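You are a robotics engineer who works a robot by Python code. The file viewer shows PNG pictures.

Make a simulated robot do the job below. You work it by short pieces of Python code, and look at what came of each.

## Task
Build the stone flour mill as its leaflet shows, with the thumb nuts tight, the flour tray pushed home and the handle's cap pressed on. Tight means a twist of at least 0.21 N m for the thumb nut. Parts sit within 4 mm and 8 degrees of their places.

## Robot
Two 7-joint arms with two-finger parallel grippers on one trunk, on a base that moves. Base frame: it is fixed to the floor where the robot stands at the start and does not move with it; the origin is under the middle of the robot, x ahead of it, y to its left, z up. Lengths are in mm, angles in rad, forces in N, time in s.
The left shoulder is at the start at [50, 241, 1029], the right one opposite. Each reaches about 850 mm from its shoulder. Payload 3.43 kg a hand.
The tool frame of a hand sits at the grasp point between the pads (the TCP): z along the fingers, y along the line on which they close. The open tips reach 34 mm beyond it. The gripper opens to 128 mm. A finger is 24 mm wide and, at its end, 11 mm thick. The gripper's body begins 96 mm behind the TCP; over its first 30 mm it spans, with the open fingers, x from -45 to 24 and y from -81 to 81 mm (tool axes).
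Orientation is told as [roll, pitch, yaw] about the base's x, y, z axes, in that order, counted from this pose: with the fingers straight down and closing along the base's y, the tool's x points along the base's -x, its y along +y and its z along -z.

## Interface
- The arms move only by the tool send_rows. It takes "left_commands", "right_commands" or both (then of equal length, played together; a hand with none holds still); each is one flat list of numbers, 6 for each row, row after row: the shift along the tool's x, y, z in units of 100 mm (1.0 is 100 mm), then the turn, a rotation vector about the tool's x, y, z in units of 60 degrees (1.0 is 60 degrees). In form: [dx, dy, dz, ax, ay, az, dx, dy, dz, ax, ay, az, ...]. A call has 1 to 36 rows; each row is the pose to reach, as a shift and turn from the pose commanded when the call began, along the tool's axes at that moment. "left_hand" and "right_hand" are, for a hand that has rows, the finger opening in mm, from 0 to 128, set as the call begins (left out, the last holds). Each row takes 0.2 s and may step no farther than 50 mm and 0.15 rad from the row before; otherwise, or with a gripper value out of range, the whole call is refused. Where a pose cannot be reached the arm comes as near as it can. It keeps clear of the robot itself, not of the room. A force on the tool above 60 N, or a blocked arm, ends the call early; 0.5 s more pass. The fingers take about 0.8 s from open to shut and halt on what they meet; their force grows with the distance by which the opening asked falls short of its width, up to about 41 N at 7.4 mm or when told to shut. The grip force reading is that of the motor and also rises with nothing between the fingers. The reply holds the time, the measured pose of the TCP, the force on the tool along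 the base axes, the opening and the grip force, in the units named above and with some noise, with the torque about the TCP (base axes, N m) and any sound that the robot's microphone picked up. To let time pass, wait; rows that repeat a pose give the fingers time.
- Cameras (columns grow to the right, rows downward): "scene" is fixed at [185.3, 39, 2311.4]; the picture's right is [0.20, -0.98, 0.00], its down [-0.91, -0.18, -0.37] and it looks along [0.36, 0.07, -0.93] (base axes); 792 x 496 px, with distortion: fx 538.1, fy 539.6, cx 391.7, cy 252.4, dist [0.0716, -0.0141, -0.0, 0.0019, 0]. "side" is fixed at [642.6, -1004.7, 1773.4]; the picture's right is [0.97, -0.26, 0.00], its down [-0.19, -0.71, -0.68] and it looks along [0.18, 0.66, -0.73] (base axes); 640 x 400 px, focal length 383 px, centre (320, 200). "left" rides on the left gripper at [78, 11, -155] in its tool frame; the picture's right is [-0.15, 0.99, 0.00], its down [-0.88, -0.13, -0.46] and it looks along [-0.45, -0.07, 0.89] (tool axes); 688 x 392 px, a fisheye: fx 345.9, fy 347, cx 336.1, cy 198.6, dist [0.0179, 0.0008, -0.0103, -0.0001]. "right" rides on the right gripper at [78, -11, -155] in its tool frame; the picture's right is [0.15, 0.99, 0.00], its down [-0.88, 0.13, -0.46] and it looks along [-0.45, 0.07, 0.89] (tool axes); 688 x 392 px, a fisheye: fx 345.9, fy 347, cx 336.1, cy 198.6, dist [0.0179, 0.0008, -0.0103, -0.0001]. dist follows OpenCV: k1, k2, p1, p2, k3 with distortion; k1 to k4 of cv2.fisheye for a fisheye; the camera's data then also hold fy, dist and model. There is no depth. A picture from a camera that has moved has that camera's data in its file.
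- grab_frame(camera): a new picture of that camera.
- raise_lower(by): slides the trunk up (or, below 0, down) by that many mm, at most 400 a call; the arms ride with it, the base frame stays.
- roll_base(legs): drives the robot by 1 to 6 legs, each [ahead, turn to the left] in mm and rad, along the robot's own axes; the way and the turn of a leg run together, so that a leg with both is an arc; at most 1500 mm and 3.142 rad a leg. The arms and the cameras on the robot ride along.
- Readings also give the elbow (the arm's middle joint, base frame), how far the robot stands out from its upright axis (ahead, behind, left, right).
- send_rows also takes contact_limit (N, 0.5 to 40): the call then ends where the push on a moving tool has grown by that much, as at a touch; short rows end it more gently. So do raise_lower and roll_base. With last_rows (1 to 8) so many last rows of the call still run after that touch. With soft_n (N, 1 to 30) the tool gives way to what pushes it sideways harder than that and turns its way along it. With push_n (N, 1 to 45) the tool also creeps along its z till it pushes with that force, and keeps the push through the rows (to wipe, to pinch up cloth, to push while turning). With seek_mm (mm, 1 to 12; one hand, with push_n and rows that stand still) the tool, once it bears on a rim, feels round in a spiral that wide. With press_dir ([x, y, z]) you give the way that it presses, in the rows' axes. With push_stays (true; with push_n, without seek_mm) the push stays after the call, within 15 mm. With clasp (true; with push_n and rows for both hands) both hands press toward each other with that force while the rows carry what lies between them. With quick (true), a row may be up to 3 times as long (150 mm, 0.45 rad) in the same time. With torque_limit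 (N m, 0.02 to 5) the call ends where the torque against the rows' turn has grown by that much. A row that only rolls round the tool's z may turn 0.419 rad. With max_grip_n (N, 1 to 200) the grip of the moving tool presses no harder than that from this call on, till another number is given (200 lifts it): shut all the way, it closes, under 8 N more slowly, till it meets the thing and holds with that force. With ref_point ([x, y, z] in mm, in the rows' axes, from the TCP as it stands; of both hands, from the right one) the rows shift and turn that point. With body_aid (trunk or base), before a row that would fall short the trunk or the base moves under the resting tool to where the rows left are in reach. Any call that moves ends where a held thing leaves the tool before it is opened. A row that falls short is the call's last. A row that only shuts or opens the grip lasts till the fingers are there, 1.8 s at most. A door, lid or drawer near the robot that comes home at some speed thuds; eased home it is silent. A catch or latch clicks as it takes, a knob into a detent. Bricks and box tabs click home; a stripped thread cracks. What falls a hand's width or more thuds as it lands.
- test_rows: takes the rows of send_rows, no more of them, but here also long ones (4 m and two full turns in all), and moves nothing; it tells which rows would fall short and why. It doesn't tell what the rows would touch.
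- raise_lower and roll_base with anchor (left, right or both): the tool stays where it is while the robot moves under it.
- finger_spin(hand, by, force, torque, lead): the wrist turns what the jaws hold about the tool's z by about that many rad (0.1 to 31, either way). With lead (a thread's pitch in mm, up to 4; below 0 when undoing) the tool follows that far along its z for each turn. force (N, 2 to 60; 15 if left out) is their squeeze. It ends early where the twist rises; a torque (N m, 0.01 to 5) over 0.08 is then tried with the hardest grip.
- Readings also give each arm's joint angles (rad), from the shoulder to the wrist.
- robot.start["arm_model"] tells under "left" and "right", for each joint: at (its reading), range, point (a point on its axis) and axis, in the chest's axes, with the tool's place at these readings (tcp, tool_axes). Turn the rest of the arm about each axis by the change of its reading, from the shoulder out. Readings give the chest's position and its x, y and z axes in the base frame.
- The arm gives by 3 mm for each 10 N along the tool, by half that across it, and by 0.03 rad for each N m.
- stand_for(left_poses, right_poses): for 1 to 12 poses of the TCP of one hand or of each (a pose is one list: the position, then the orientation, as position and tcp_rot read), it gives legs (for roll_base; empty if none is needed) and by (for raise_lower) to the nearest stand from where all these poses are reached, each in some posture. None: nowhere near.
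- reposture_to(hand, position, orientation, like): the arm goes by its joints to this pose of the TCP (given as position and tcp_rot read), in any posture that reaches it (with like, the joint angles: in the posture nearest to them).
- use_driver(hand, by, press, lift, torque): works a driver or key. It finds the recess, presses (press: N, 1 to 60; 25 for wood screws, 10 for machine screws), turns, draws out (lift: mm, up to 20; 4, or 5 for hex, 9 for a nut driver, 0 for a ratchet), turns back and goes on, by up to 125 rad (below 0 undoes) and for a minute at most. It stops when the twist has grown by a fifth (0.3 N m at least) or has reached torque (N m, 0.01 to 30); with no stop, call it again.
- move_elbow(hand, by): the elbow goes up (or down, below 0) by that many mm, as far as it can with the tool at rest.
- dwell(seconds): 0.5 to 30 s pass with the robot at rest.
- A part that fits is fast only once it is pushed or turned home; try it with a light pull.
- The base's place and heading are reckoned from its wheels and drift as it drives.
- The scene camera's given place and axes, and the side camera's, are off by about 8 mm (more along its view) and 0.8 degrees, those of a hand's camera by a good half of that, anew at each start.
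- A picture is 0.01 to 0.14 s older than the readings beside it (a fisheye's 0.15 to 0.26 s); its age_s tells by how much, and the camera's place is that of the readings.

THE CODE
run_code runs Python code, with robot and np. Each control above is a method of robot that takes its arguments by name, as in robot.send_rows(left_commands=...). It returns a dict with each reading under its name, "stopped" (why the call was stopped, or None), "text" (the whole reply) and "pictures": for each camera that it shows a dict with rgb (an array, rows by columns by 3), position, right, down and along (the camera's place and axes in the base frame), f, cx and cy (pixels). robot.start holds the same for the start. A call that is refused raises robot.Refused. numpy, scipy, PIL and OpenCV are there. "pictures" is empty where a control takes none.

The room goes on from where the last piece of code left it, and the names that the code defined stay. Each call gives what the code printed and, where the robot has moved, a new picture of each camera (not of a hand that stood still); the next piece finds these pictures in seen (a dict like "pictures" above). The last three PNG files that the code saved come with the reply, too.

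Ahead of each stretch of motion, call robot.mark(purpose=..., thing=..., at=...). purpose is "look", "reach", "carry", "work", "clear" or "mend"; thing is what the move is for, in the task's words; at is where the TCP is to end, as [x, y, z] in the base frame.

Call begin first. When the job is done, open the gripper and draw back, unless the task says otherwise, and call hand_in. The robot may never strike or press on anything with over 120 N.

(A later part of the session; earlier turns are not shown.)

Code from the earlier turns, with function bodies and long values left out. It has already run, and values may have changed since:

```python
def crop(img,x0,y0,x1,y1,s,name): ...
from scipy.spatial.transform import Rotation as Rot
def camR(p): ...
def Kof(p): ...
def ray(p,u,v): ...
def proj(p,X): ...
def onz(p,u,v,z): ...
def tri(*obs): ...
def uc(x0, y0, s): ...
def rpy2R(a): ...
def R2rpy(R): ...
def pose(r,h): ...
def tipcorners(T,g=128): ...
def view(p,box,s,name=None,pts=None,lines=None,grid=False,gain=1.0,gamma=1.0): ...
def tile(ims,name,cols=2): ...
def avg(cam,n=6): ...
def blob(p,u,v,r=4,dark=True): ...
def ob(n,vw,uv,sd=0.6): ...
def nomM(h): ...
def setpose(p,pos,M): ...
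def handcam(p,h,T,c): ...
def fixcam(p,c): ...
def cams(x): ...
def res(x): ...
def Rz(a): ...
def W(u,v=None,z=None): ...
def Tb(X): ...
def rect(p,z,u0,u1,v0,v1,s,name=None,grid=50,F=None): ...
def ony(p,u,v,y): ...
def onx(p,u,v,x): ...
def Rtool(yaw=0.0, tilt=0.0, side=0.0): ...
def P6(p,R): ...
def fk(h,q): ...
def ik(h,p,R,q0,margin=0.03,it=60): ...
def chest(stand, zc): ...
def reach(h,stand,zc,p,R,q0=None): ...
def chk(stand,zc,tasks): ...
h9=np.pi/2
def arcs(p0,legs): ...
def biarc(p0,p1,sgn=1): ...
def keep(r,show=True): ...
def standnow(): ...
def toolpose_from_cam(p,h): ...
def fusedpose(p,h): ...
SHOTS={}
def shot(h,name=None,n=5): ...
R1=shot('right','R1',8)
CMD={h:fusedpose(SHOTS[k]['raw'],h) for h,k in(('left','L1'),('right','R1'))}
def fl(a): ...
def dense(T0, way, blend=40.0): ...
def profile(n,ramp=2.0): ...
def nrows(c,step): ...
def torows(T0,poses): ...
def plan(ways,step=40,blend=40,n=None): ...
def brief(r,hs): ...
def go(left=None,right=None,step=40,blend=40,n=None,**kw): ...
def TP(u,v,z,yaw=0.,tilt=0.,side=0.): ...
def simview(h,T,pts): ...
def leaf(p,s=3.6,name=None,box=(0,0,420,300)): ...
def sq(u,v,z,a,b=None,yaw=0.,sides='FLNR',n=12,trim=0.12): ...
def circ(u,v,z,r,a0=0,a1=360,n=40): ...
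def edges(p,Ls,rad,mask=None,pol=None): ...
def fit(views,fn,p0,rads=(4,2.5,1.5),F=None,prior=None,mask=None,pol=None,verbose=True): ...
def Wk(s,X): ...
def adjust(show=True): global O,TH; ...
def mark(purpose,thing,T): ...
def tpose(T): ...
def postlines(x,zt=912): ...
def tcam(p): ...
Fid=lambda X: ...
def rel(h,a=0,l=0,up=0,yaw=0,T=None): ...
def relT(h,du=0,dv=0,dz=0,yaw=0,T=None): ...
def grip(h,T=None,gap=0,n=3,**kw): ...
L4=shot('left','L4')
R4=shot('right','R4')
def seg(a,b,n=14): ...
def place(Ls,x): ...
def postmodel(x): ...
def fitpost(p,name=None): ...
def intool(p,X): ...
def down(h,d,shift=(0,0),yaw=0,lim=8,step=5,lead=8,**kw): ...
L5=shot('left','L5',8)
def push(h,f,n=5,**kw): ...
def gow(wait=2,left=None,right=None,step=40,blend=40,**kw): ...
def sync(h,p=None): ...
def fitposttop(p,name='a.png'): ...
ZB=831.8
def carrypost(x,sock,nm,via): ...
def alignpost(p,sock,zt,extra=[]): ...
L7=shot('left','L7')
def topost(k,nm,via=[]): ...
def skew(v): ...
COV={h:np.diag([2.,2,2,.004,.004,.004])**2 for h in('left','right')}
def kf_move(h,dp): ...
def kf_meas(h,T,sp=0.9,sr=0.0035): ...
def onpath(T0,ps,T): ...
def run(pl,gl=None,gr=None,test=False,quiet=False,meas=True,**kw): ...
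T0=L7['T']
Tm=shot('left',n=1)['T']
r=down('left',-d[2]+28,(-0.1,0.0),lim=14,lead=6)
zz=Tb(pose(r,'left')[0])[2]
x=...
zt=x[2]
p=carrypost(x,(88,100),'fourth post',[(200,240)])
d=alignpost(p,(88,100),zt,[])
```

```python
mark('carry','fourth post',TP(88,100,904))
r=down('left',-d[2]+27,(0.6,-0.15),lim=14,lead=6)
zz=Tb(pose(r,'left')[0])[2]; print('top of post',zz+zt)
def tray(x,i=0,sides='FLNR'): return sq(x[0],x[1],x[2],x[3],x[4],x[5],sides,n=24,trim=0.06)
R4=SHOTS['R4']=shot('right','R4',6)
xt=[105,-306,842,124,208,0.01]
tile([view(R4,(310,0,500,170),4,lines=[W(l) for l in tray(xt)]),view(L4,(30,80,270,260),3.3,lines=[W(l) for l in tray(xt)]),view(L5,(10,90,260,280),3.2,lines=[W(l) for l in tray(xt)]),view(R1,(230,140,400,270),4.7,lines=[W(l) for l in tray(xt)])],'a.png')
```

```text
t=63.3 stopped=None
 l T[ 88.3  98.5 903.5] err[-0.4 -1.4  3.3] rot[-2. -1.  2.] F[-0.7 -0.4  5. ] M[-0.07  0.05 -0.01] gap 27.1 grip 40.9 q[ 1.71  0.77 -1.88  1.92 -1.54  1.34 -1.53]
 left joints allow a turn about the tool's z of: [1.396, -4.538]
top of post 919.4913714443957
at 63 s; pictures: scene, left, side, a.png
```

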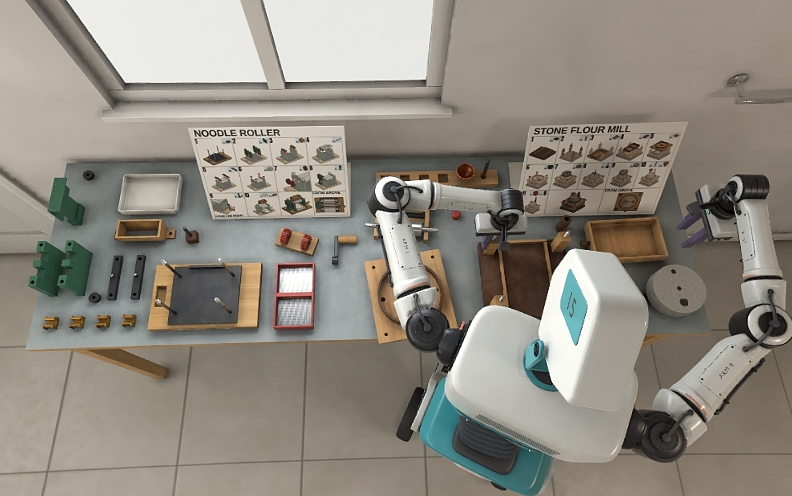

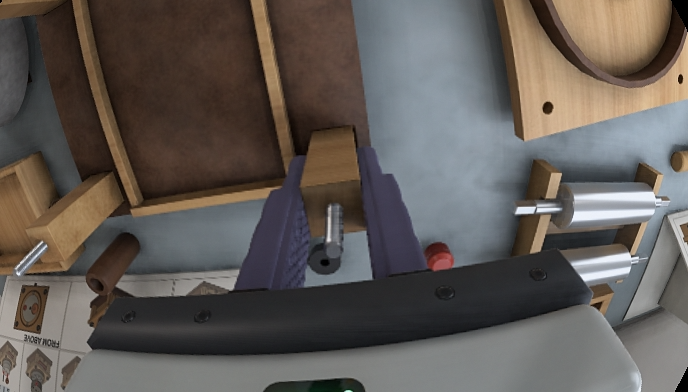

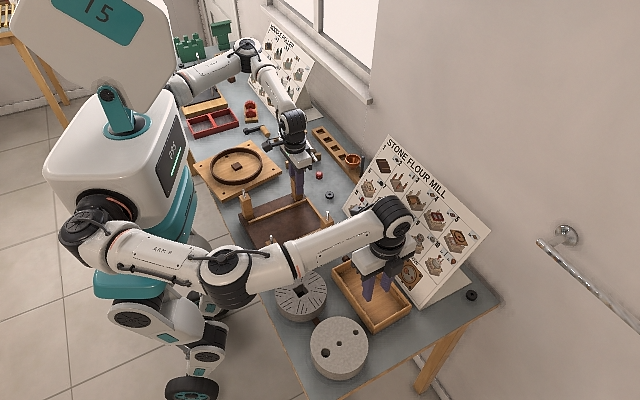

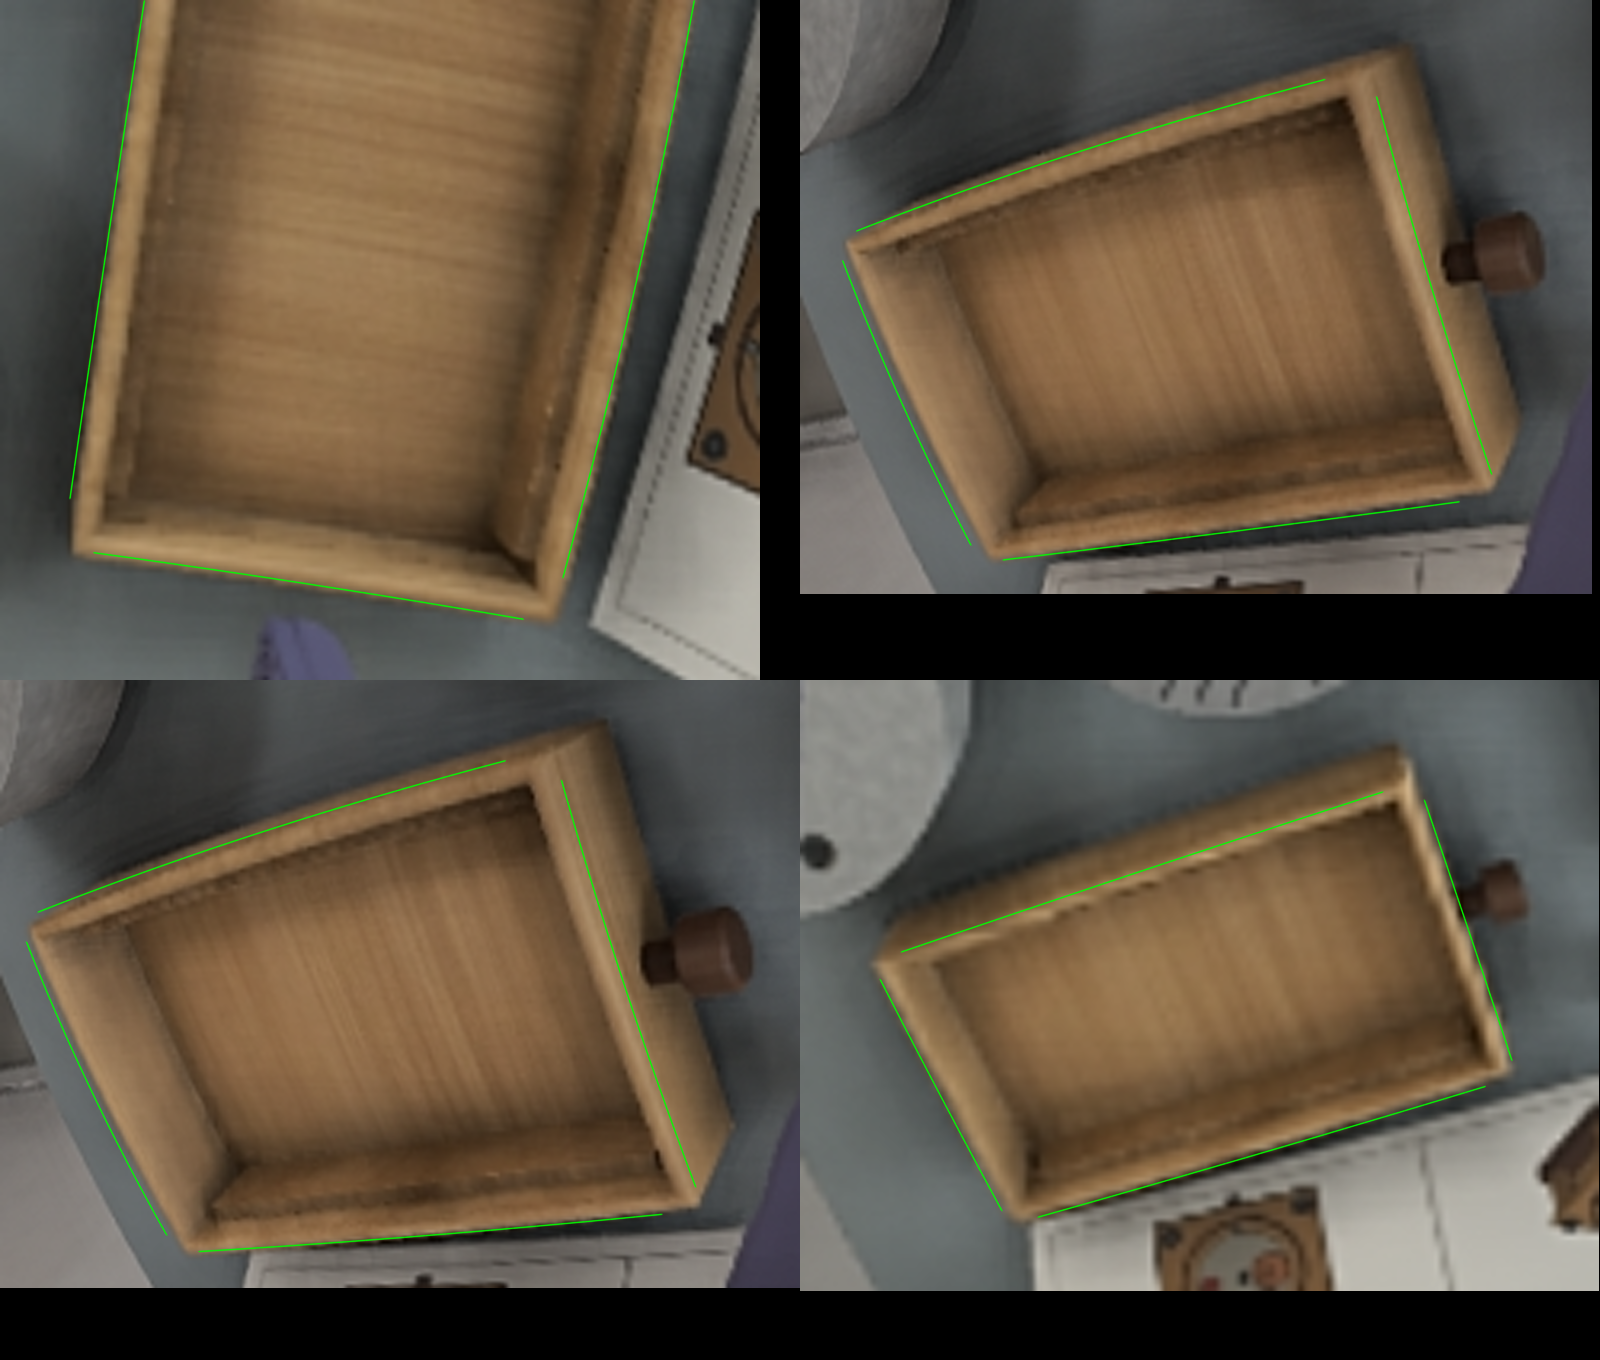

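```python
SD=['NFR','FR','FR','FRL']
def trayv(x,i):
    o=sq(x[0],x[1],x[2],x[3],x[4],x[5],SD[i],n=24,trim=0.06)
    return o+sq(x[0],x[1],x[2],x[3]-2*x[6],x[4]-2*x[6],x[5],['N','NL','NL','NL'][i],n=24,trim=0.06)
xt=fit([R4,L4,L5,R1],trayv,[105,-307,840,122,206,0.01,6],rads=(3,2,1.5))
tile([view(R4,(310,0,500,170),4,lines=[W(l) for l in trayv(xt,0)]),view(L4,(30,80,270,260),3.3,lines=[W(l) for l in trayv(xt,1)]),view(L5,(10,90,260,280),3.2,lines=[W(l) for l in trayv(xt,2)]),view(R1,(230,140,400,270),4.7,lines=[W(l) for l in trayv(xt,3)])],'a.png')
L10=shot('left','L10')
def rails(x,i): # inner half gap, width, top z, back inner u, near end
    u0,u1=[(25,105),(45,105),(-85,100),(10,100),(-80,-20)][i]
    Ls=[seg((u0,s*(x[0]+e*x[1])+x[4],x[2]),(u1,s*(x[0]+e*x[1])+x[4],x[2]),20) for s in(-1,1) for e in(0,1)]
    if i in(0,1): Ls+=[seg((x[3]+e*x[1],-55,x[2]),(x[3]+e*x[1],55,x[2]),20) for e in(0,1)]
    return Ls
xr=fit([L4,L5,R1,SHOTS['L9'],SHOTS['L8']],rails,[62,8,842,106,0],rads=(3,2,1.5))
tile([view(L4,(340,0,580,170),3.3,lines=[W(l) for l in rails(xr,0)]),view(SHOTS['L9'],(80,0,320,210),3.3,lines=[W(l) for l in rails(xr,3)]),view(R1,(390,0,560,190),4,lines=[W(l) for l in rails(xr,2)]),view(L5,(340,0,580,190),3.3,lines=[W(l) for l in rails(xr,1)])],'b.png')
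```

```text
fit [106.008, -306.416, 838.84, 125.316, 205.736, 0.02, 6.735] med 0.37 px, used 274/408
fit [63.931, 8.208, 840.354, 106.619, -0.389] med 0.43 px, used 283/480
at 63 s; pictures: a.png, b.png
```

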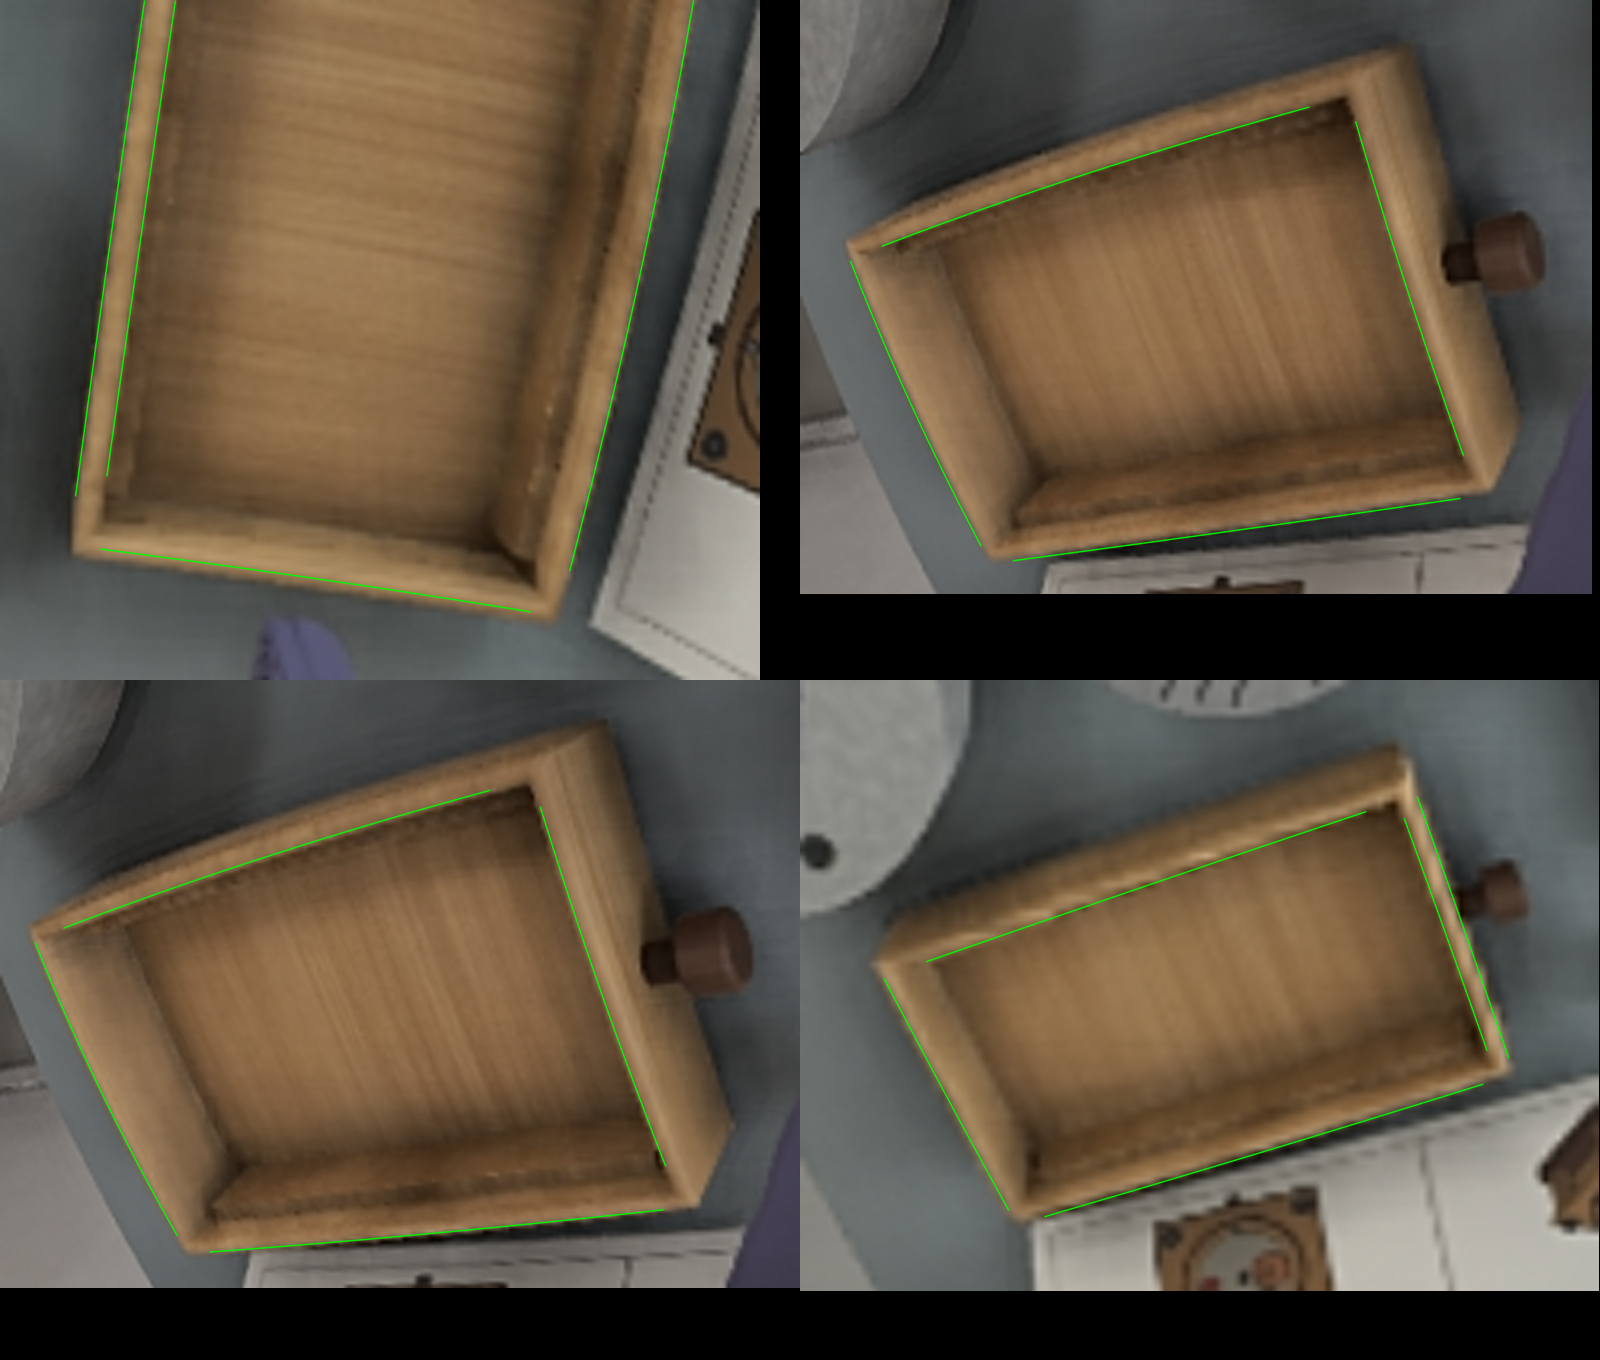

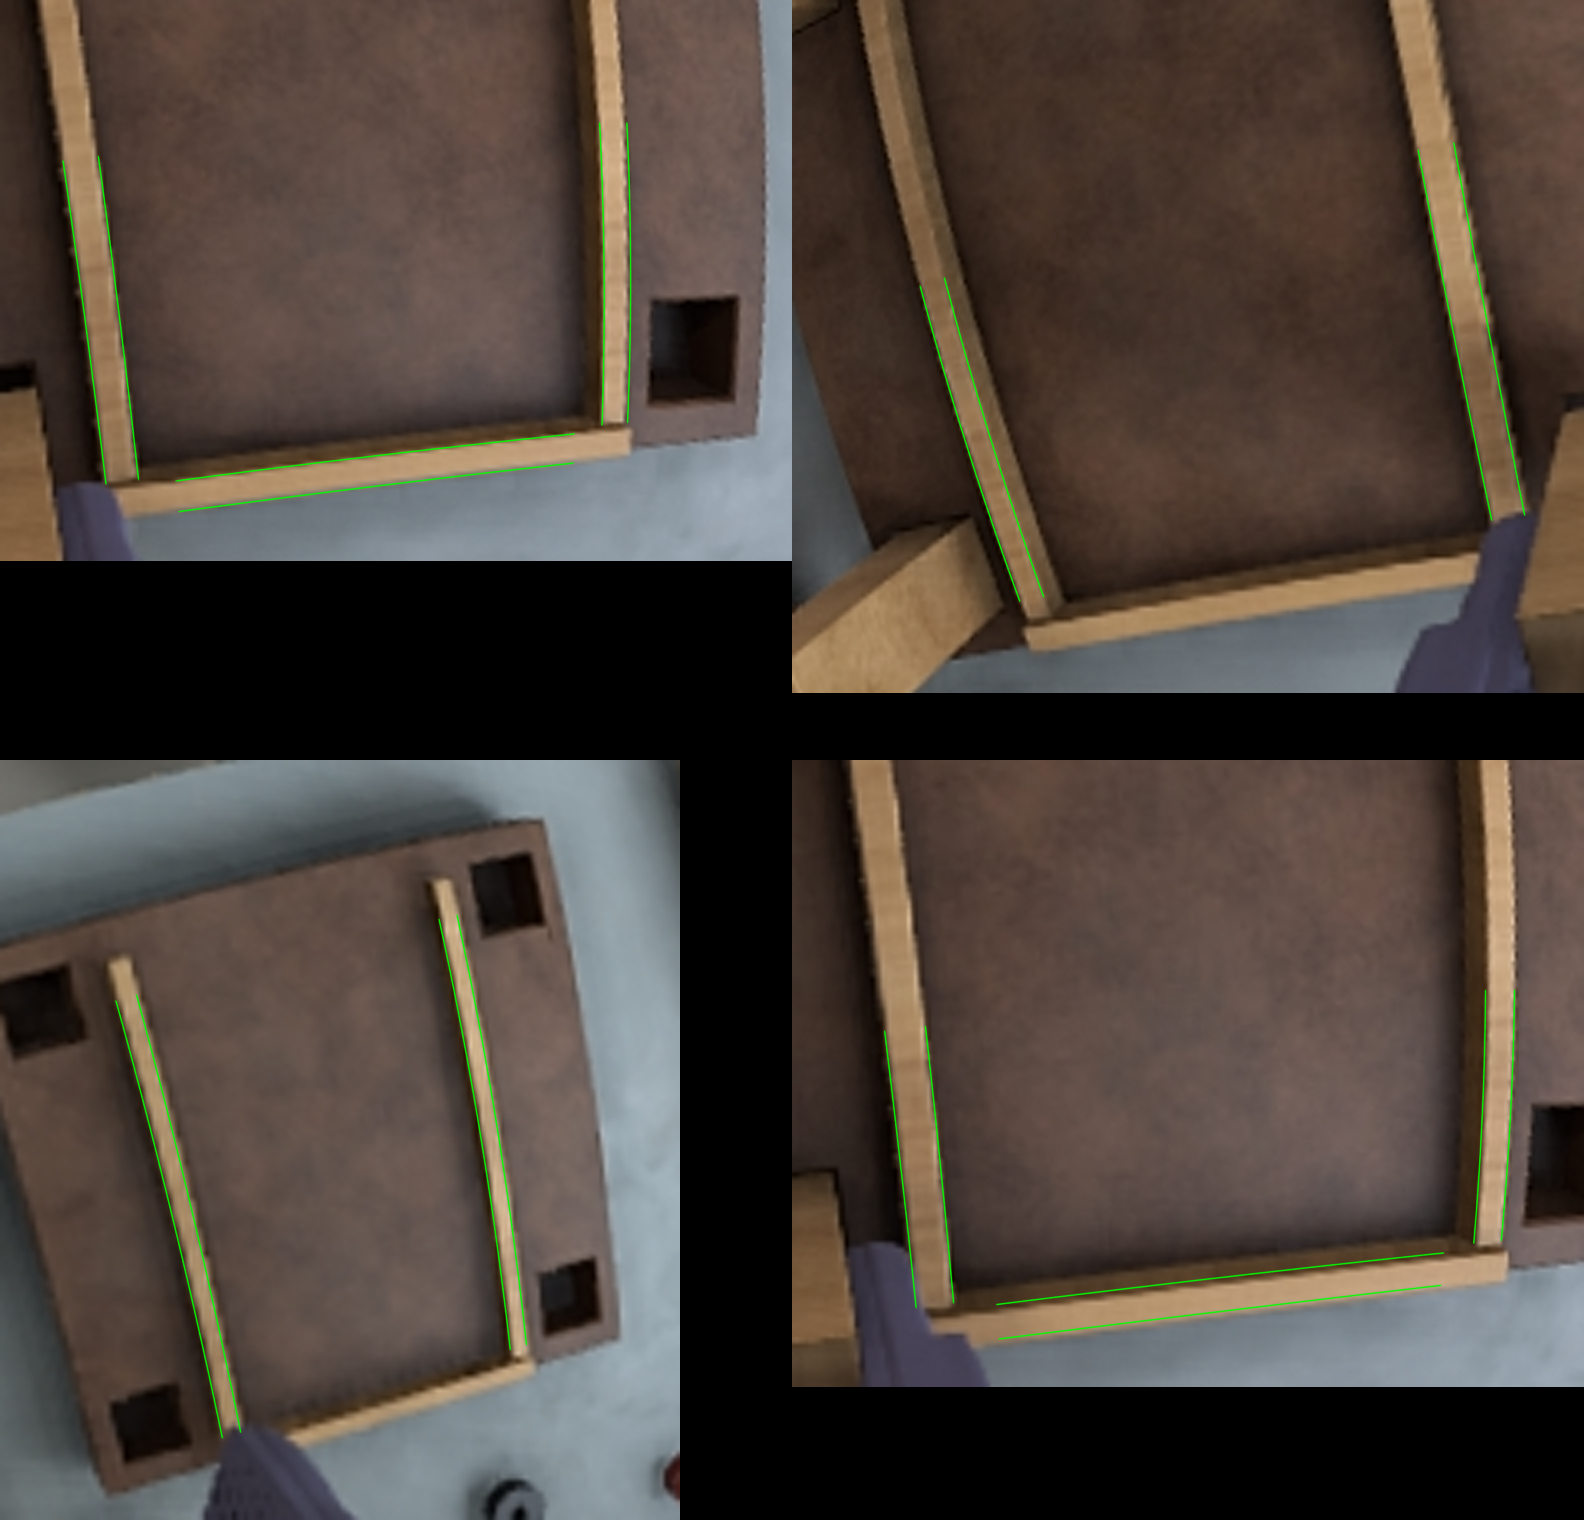

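```python
ty=0.02; gc=np.array([106,-306.4,0])+Rz(ty)@[-62.6+6,0,0]
g=TP(gc[0],gc[1],851,-h9+ty)
mark('reach','flour tray',g)
gow(2,[relT('left',dz=115),TP(188,441,1000,h9-0.48)],[TP(gc[0],gc[1],930,-h9+ty),g],gl=46)
R5=shot('right','R5')
def trayn(x): return sq(x[0],x[1],838.8,x[3],x[4],x[2],'FR',n=24,trim=0.06)+[l for l in place([seg((-x[3]/2+e,s*45,838.8),(-x[3]/2+e,s*(80 if s>0 else 95),838.8),12) for e in(0,x[5]) for s in(1,)],x)]
x=fit(R5,trayn,[106,-306.4,0.02,125,206,6.5],rads=(4,2,1.5),prior=[5,5,.05,3,.3,2])
view(R5,(180,0,600,290),3.6,'a.png',lines=[W(l) for l in trayn(x)]); print(tpose(R5['T']))
```

```text
t=67.8 stopped=None
 l T[ 186.1  440.2 1000.6] err[-1.9 -0.8  0.6] rot[3. 3. 1.] F[-0.6  1.4  0.7] M[-0.03 -0.04  0.01] gap 45.9 grip 0.1 q[ 1.91  1.6  -1.72  1.72 -1.55  1.76 -1.45]
 r T[  49.3 -309.3  851.4] err[-0.1 -1.7  0.4] rot[ 2. -3. -1.] F[-0.1  0.1 -0.3] M[-0.03 -0.01 -0.04] gap 40.0 grip 0.0 q[ 1.46  0.46 -1.69  1.11 -1.59  1.38 -1.41]
 left joints allow a turn about the tool's z of: [1.571, -4.363] | right joints allow a turn about the tool's z of: [4.363, -1.571]
fit [105.075, -304.961, 0.016, 126.114, 205.998, 7.329] med 0.16 px, used 62/72
[  49.16 -309.77  851.85    0.      0.     -1.55]
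at 68 s; pictures: scene, right, left, side, a.png
```

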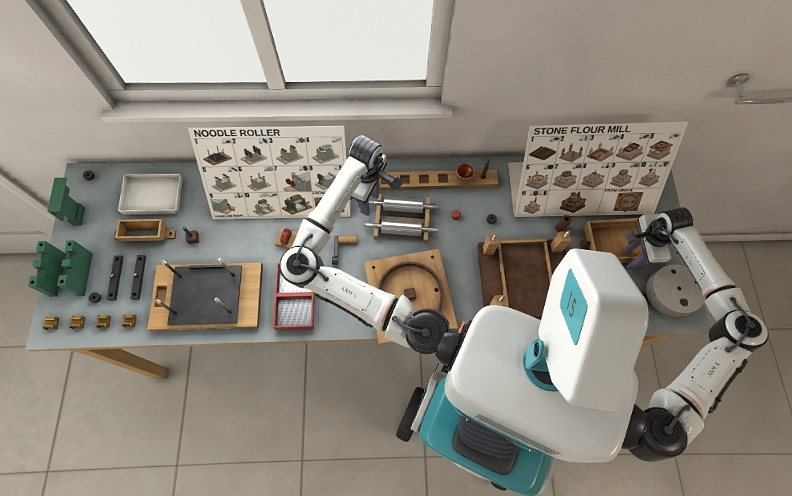

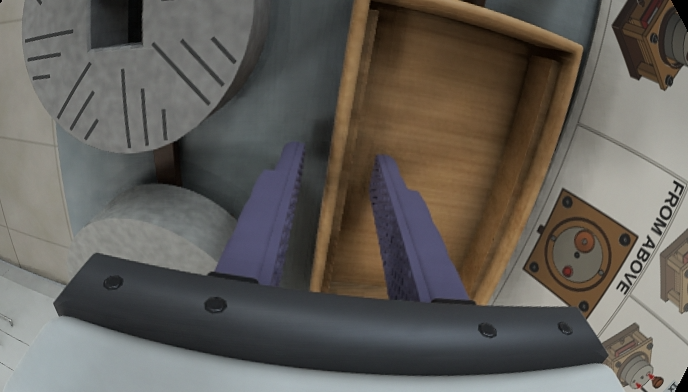

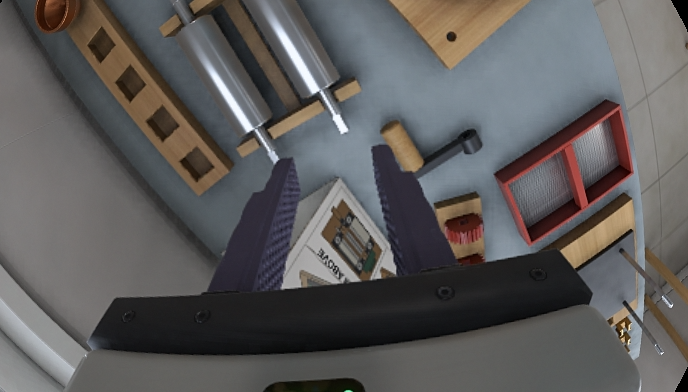

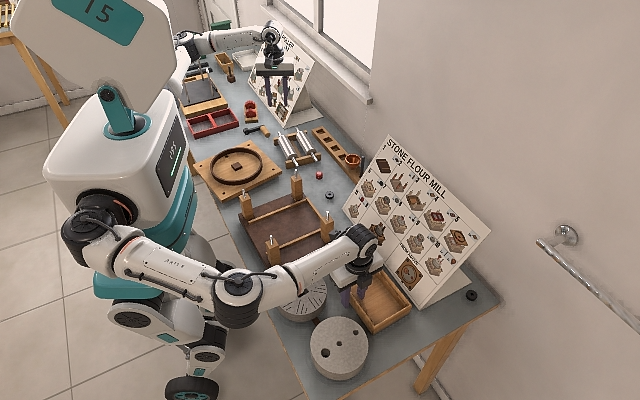

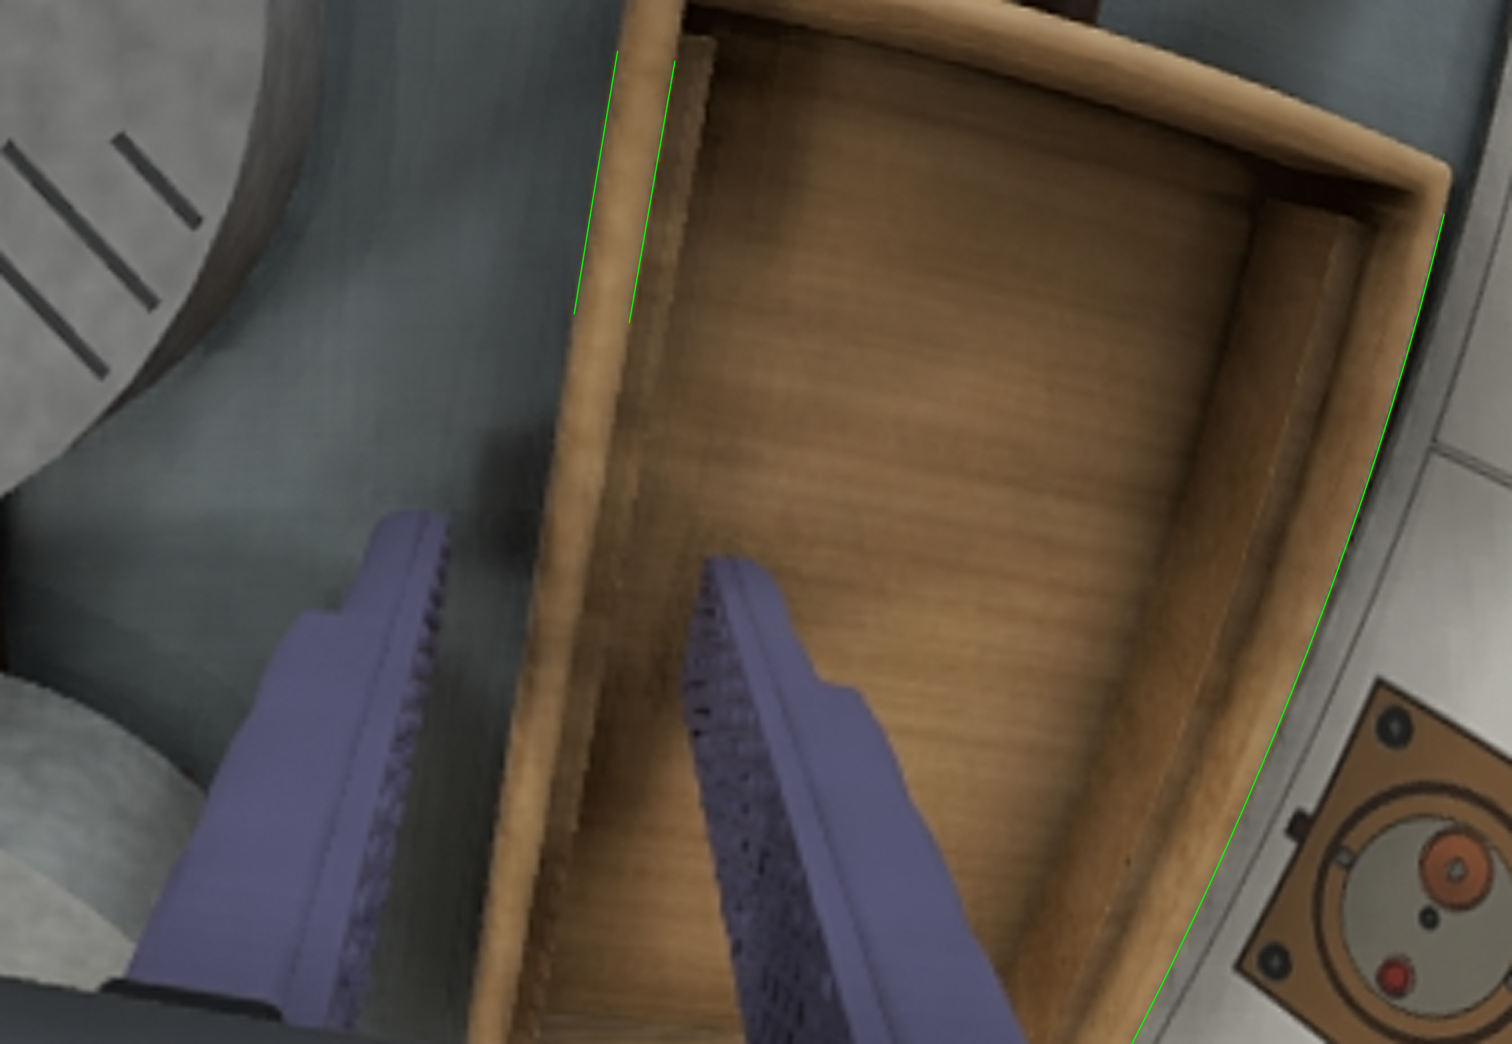

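```python
T=relT('right',-1.0,2.0,0,-0.002); mark('reach','flour tray',T); r=grip('right',T)
R6=shot('right','R6')
# the tray in the hand's upright axes: its length lies ahead/behind, its width to the left
def trayh(x):
    R=Rot.from_rotvec([x[5],0,x[2]]).as_matrix()
    Ls=[seg((-85,0,0),(-25,0,0),20),seg((20,0,0),(50,0,0),10),seg((-85,x[4],0),(-25,x[4],0),20),seg((-90,x[3],0),(50,x[3],0),30),seg((-103+x[4],15,0),(-103+x[4],110,0),20),seg((-103,75,0),(-103,115,0),12)]
    return [l@R.T+[x[0],x[1],x[6]] for l in Ls]
xh=fit(tcam(R6),trayh,[0,-6,0,126,7,0,-12.5],F=Fid,rads=(5,2.5,1.5),prior=[5,3,.03,1,1,.01,.5])
view(tcam(R6),(180,0,600,290),3.6,'a.png',lines=[Fid(l) for l in trayh(xh)])
```

```text
t=68.5 stopped=None
 r T[  47.6 -307.1  851.5] err[-0.9 -0.9  0.4] rot[ 0. -4.  4.] F[-0.7  0.4  0.3] M[-0.04 -0.06  0.01] gap 11.2 grip 40.4 q[ 1.46  0.46 -1.69  1.13 -1.59  1.37 -1.4 ]
 right joints allow a turn about the tool's z of: [4.363, -1.571]
fit [0.203, -6.118, -0.002, 125.998, 7.504, -0.003, -12.496] med 0.17 px, used 98/112
at 69 s; pictures: scene, right, side, a.png
```

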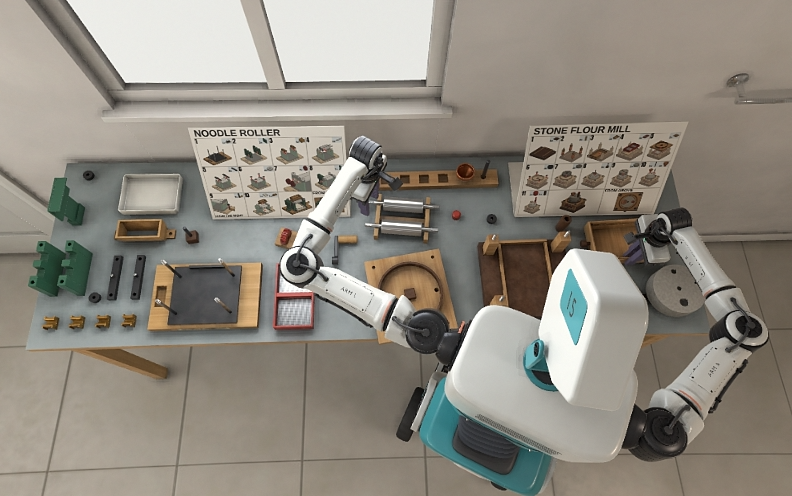

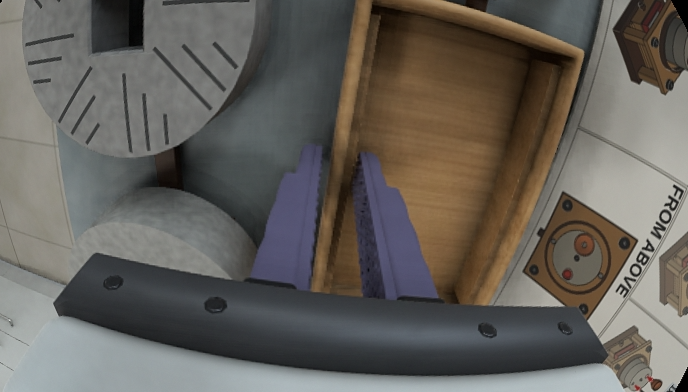

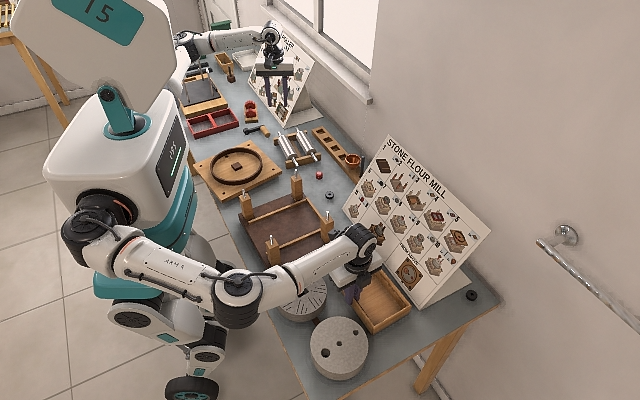

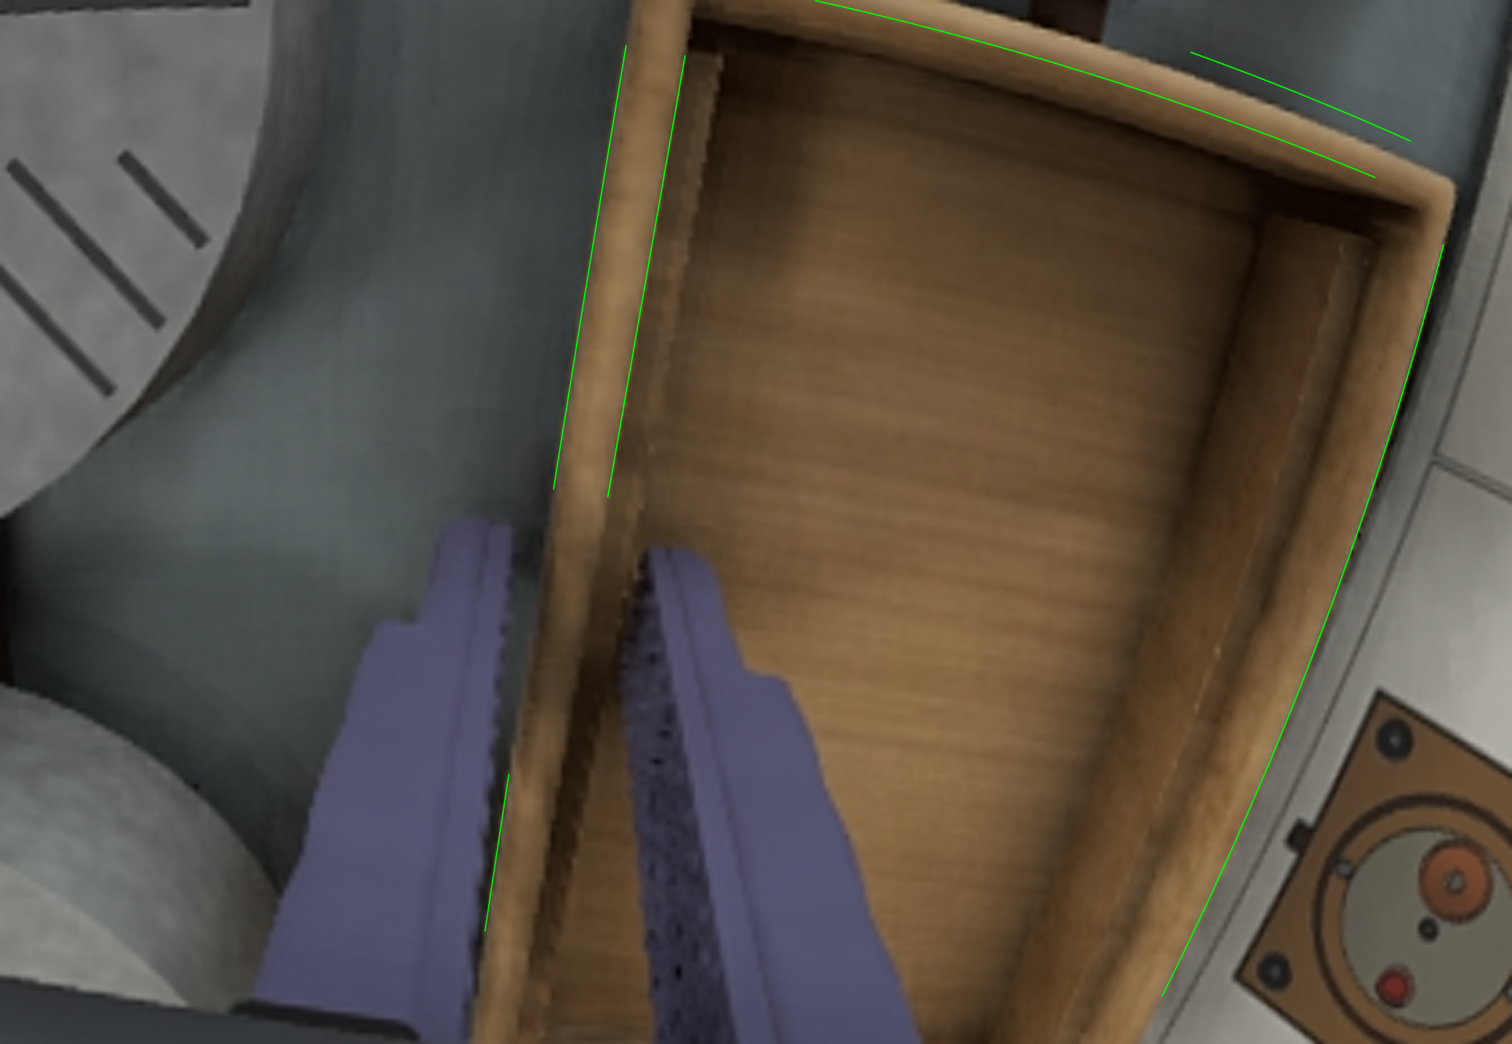

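```python
pre=TP(-24,-57,903,0); mark('carry','flour tray',pre)
w=[relT('right',-10,0,175),TP(-24,-57,1028,0),pre]
go(right=w,test=True); go(right=w,step=36)
R7=shot('right','R7')
xh=fit(tcam(R7),trayh,[4,-6,0,126,7.4,0,-12.5],F=Fid,rads=(4,2.5,1.5),prior=[5,3,.03,.3,.3,.03,.5])
view(R7,(180,0,600,290),3.6,'a.png',lines=[W(l) for l in [seg((-95,s*(64+e),840),(105,s*(64+e),840),30) for s in(-1,1) for e in(0,8)]]+[R7['T'][0]+Fid(l)@R7['T'][1].T for l in trayh(xh)])
print(tpose(R7['T'])*[1,1,1,1e3,1e3,1e3])
```

```text
21 rows: every row is in reach
t=73.6 stopped=None
 r T[-22.8 -57.5 902.7] err[ 1.2 -0.5 -0.3] rot[-0.  3.  1.] F[-0.9 -0.6 -2.1] M[-0.09  0.03  0.01] gap 11.2 grip 40.9 q[ 1.53  0.26 -1.66  1.74 -1.62  1.48 -2.14]
 right joints allow a turn about the tool's z of: [5.061, -0.873]
fit [3.709, -7.402, -0.001, 125.816, 7.575, -0.001, -12.947] med 0.18 px, used 102/112
[-22.59 -58.11 901.79   0.57   3.63  -0.41]
at 74 s; pictures: scene, right, side, a.png
```

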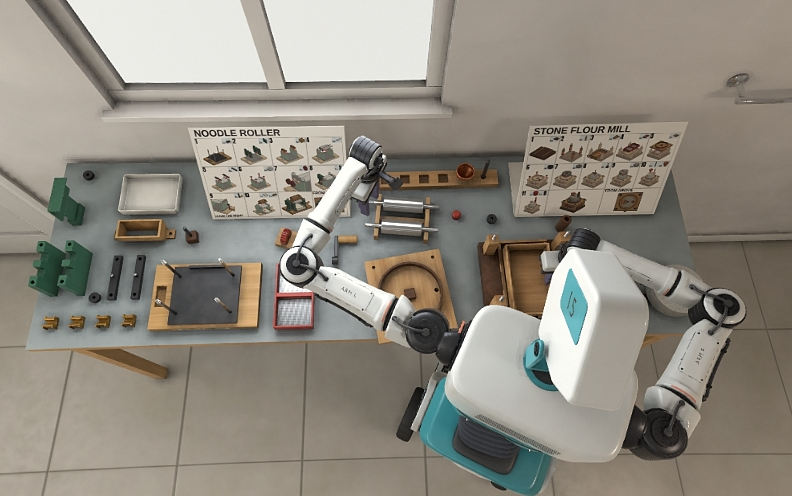

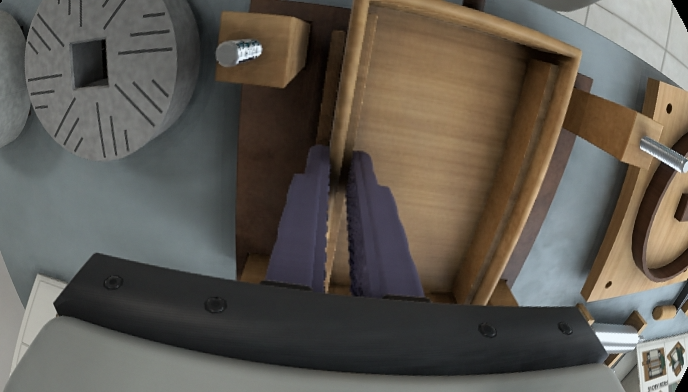

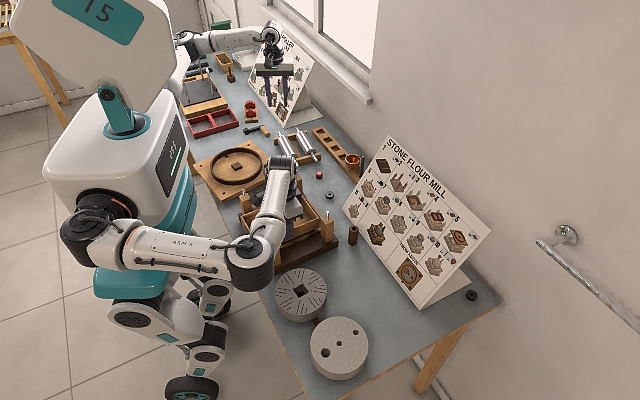

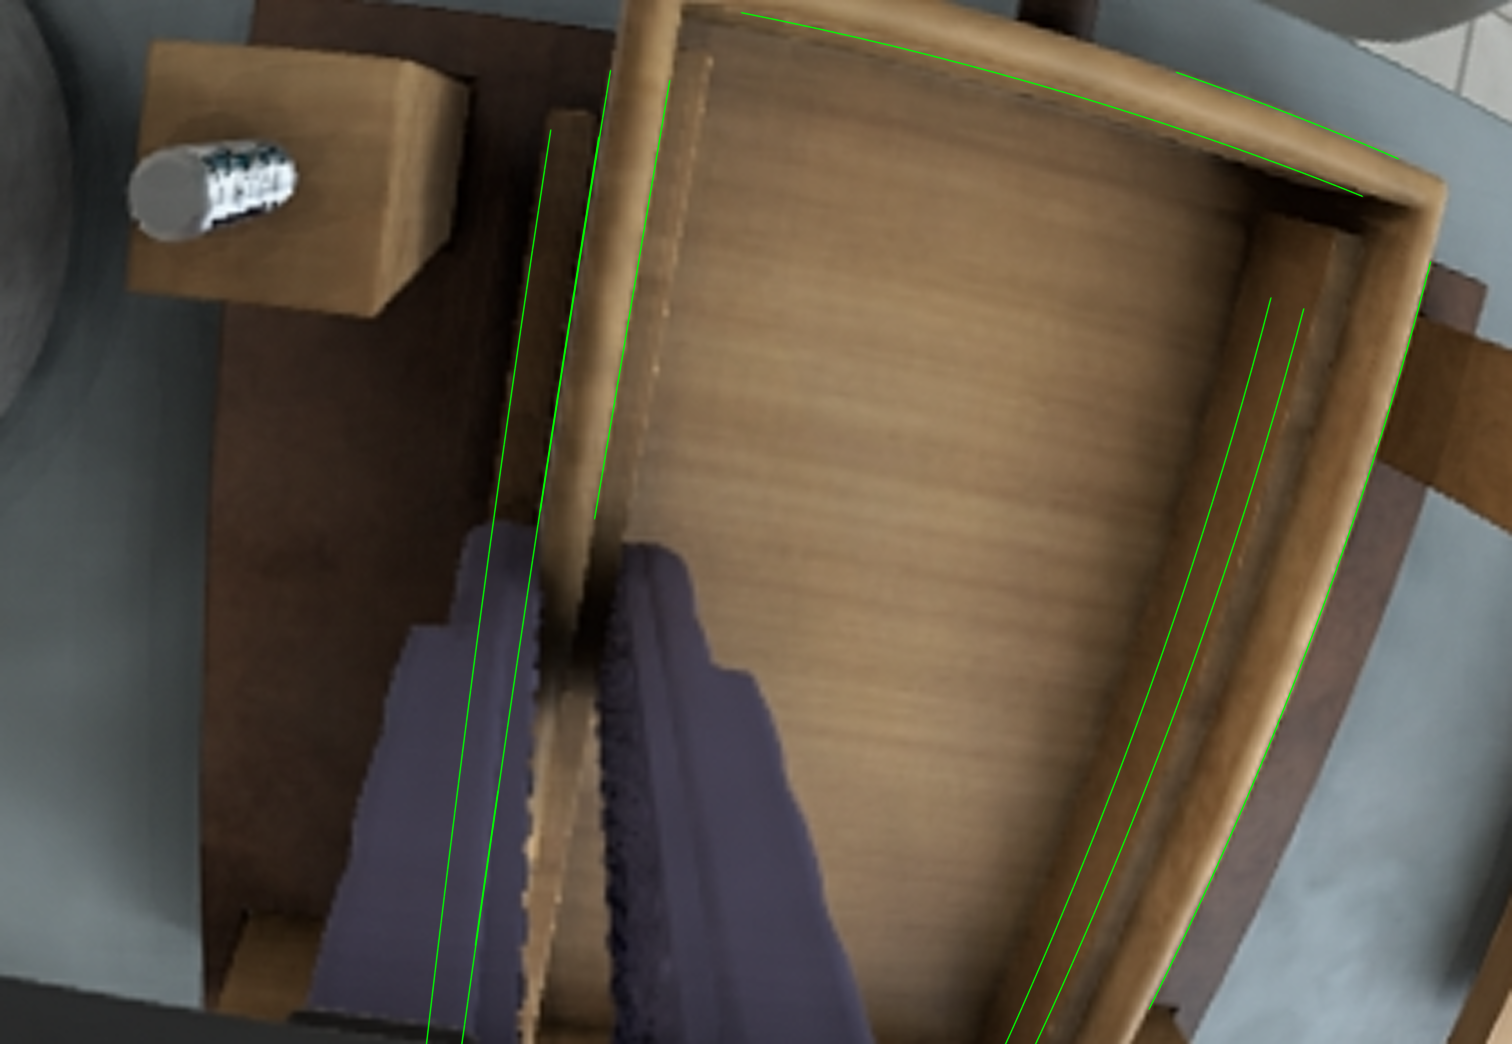

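```python
bl=[seg((-60,-125,ZB),(80,-125,ZB),30),seg((-50,125,ZB),(50,125,ZB),20),seg((-90,-72,840),(-15,-72,840),20),seg((-114,-120,ZB),(-114,-65,ZB),12)]
xb=fit(R7,lambda x:[l+[0,0,x[3]] for l in place(bl,x)],[0,0,0,0],rads=(3,2,1.5),prior=[3,3,.01,2])
view(R7,(180,0,600,290),3.6,'a.png',lines=[W(l+[0,0,xb[3]]) for l in place(bl,xb)])
c=intool(R7,place([np.array([[-20,0,840.]])],xb)[0][0]); print('rails middle',c,'tray middle',xh[1]+xh[3]/2,'yaw',xb[2]-tpose(R7['T'])[5]-xh[2])
```

```text
fit [0.535, -1.195, -0.003, -0.233] med 0.20 px, used 61/82
rails middle [  3.33  56.94 -61.81] tray middle 55.50627985116453 yaw -0.0014660054586008988
at 74 s; pictures: a.png
```

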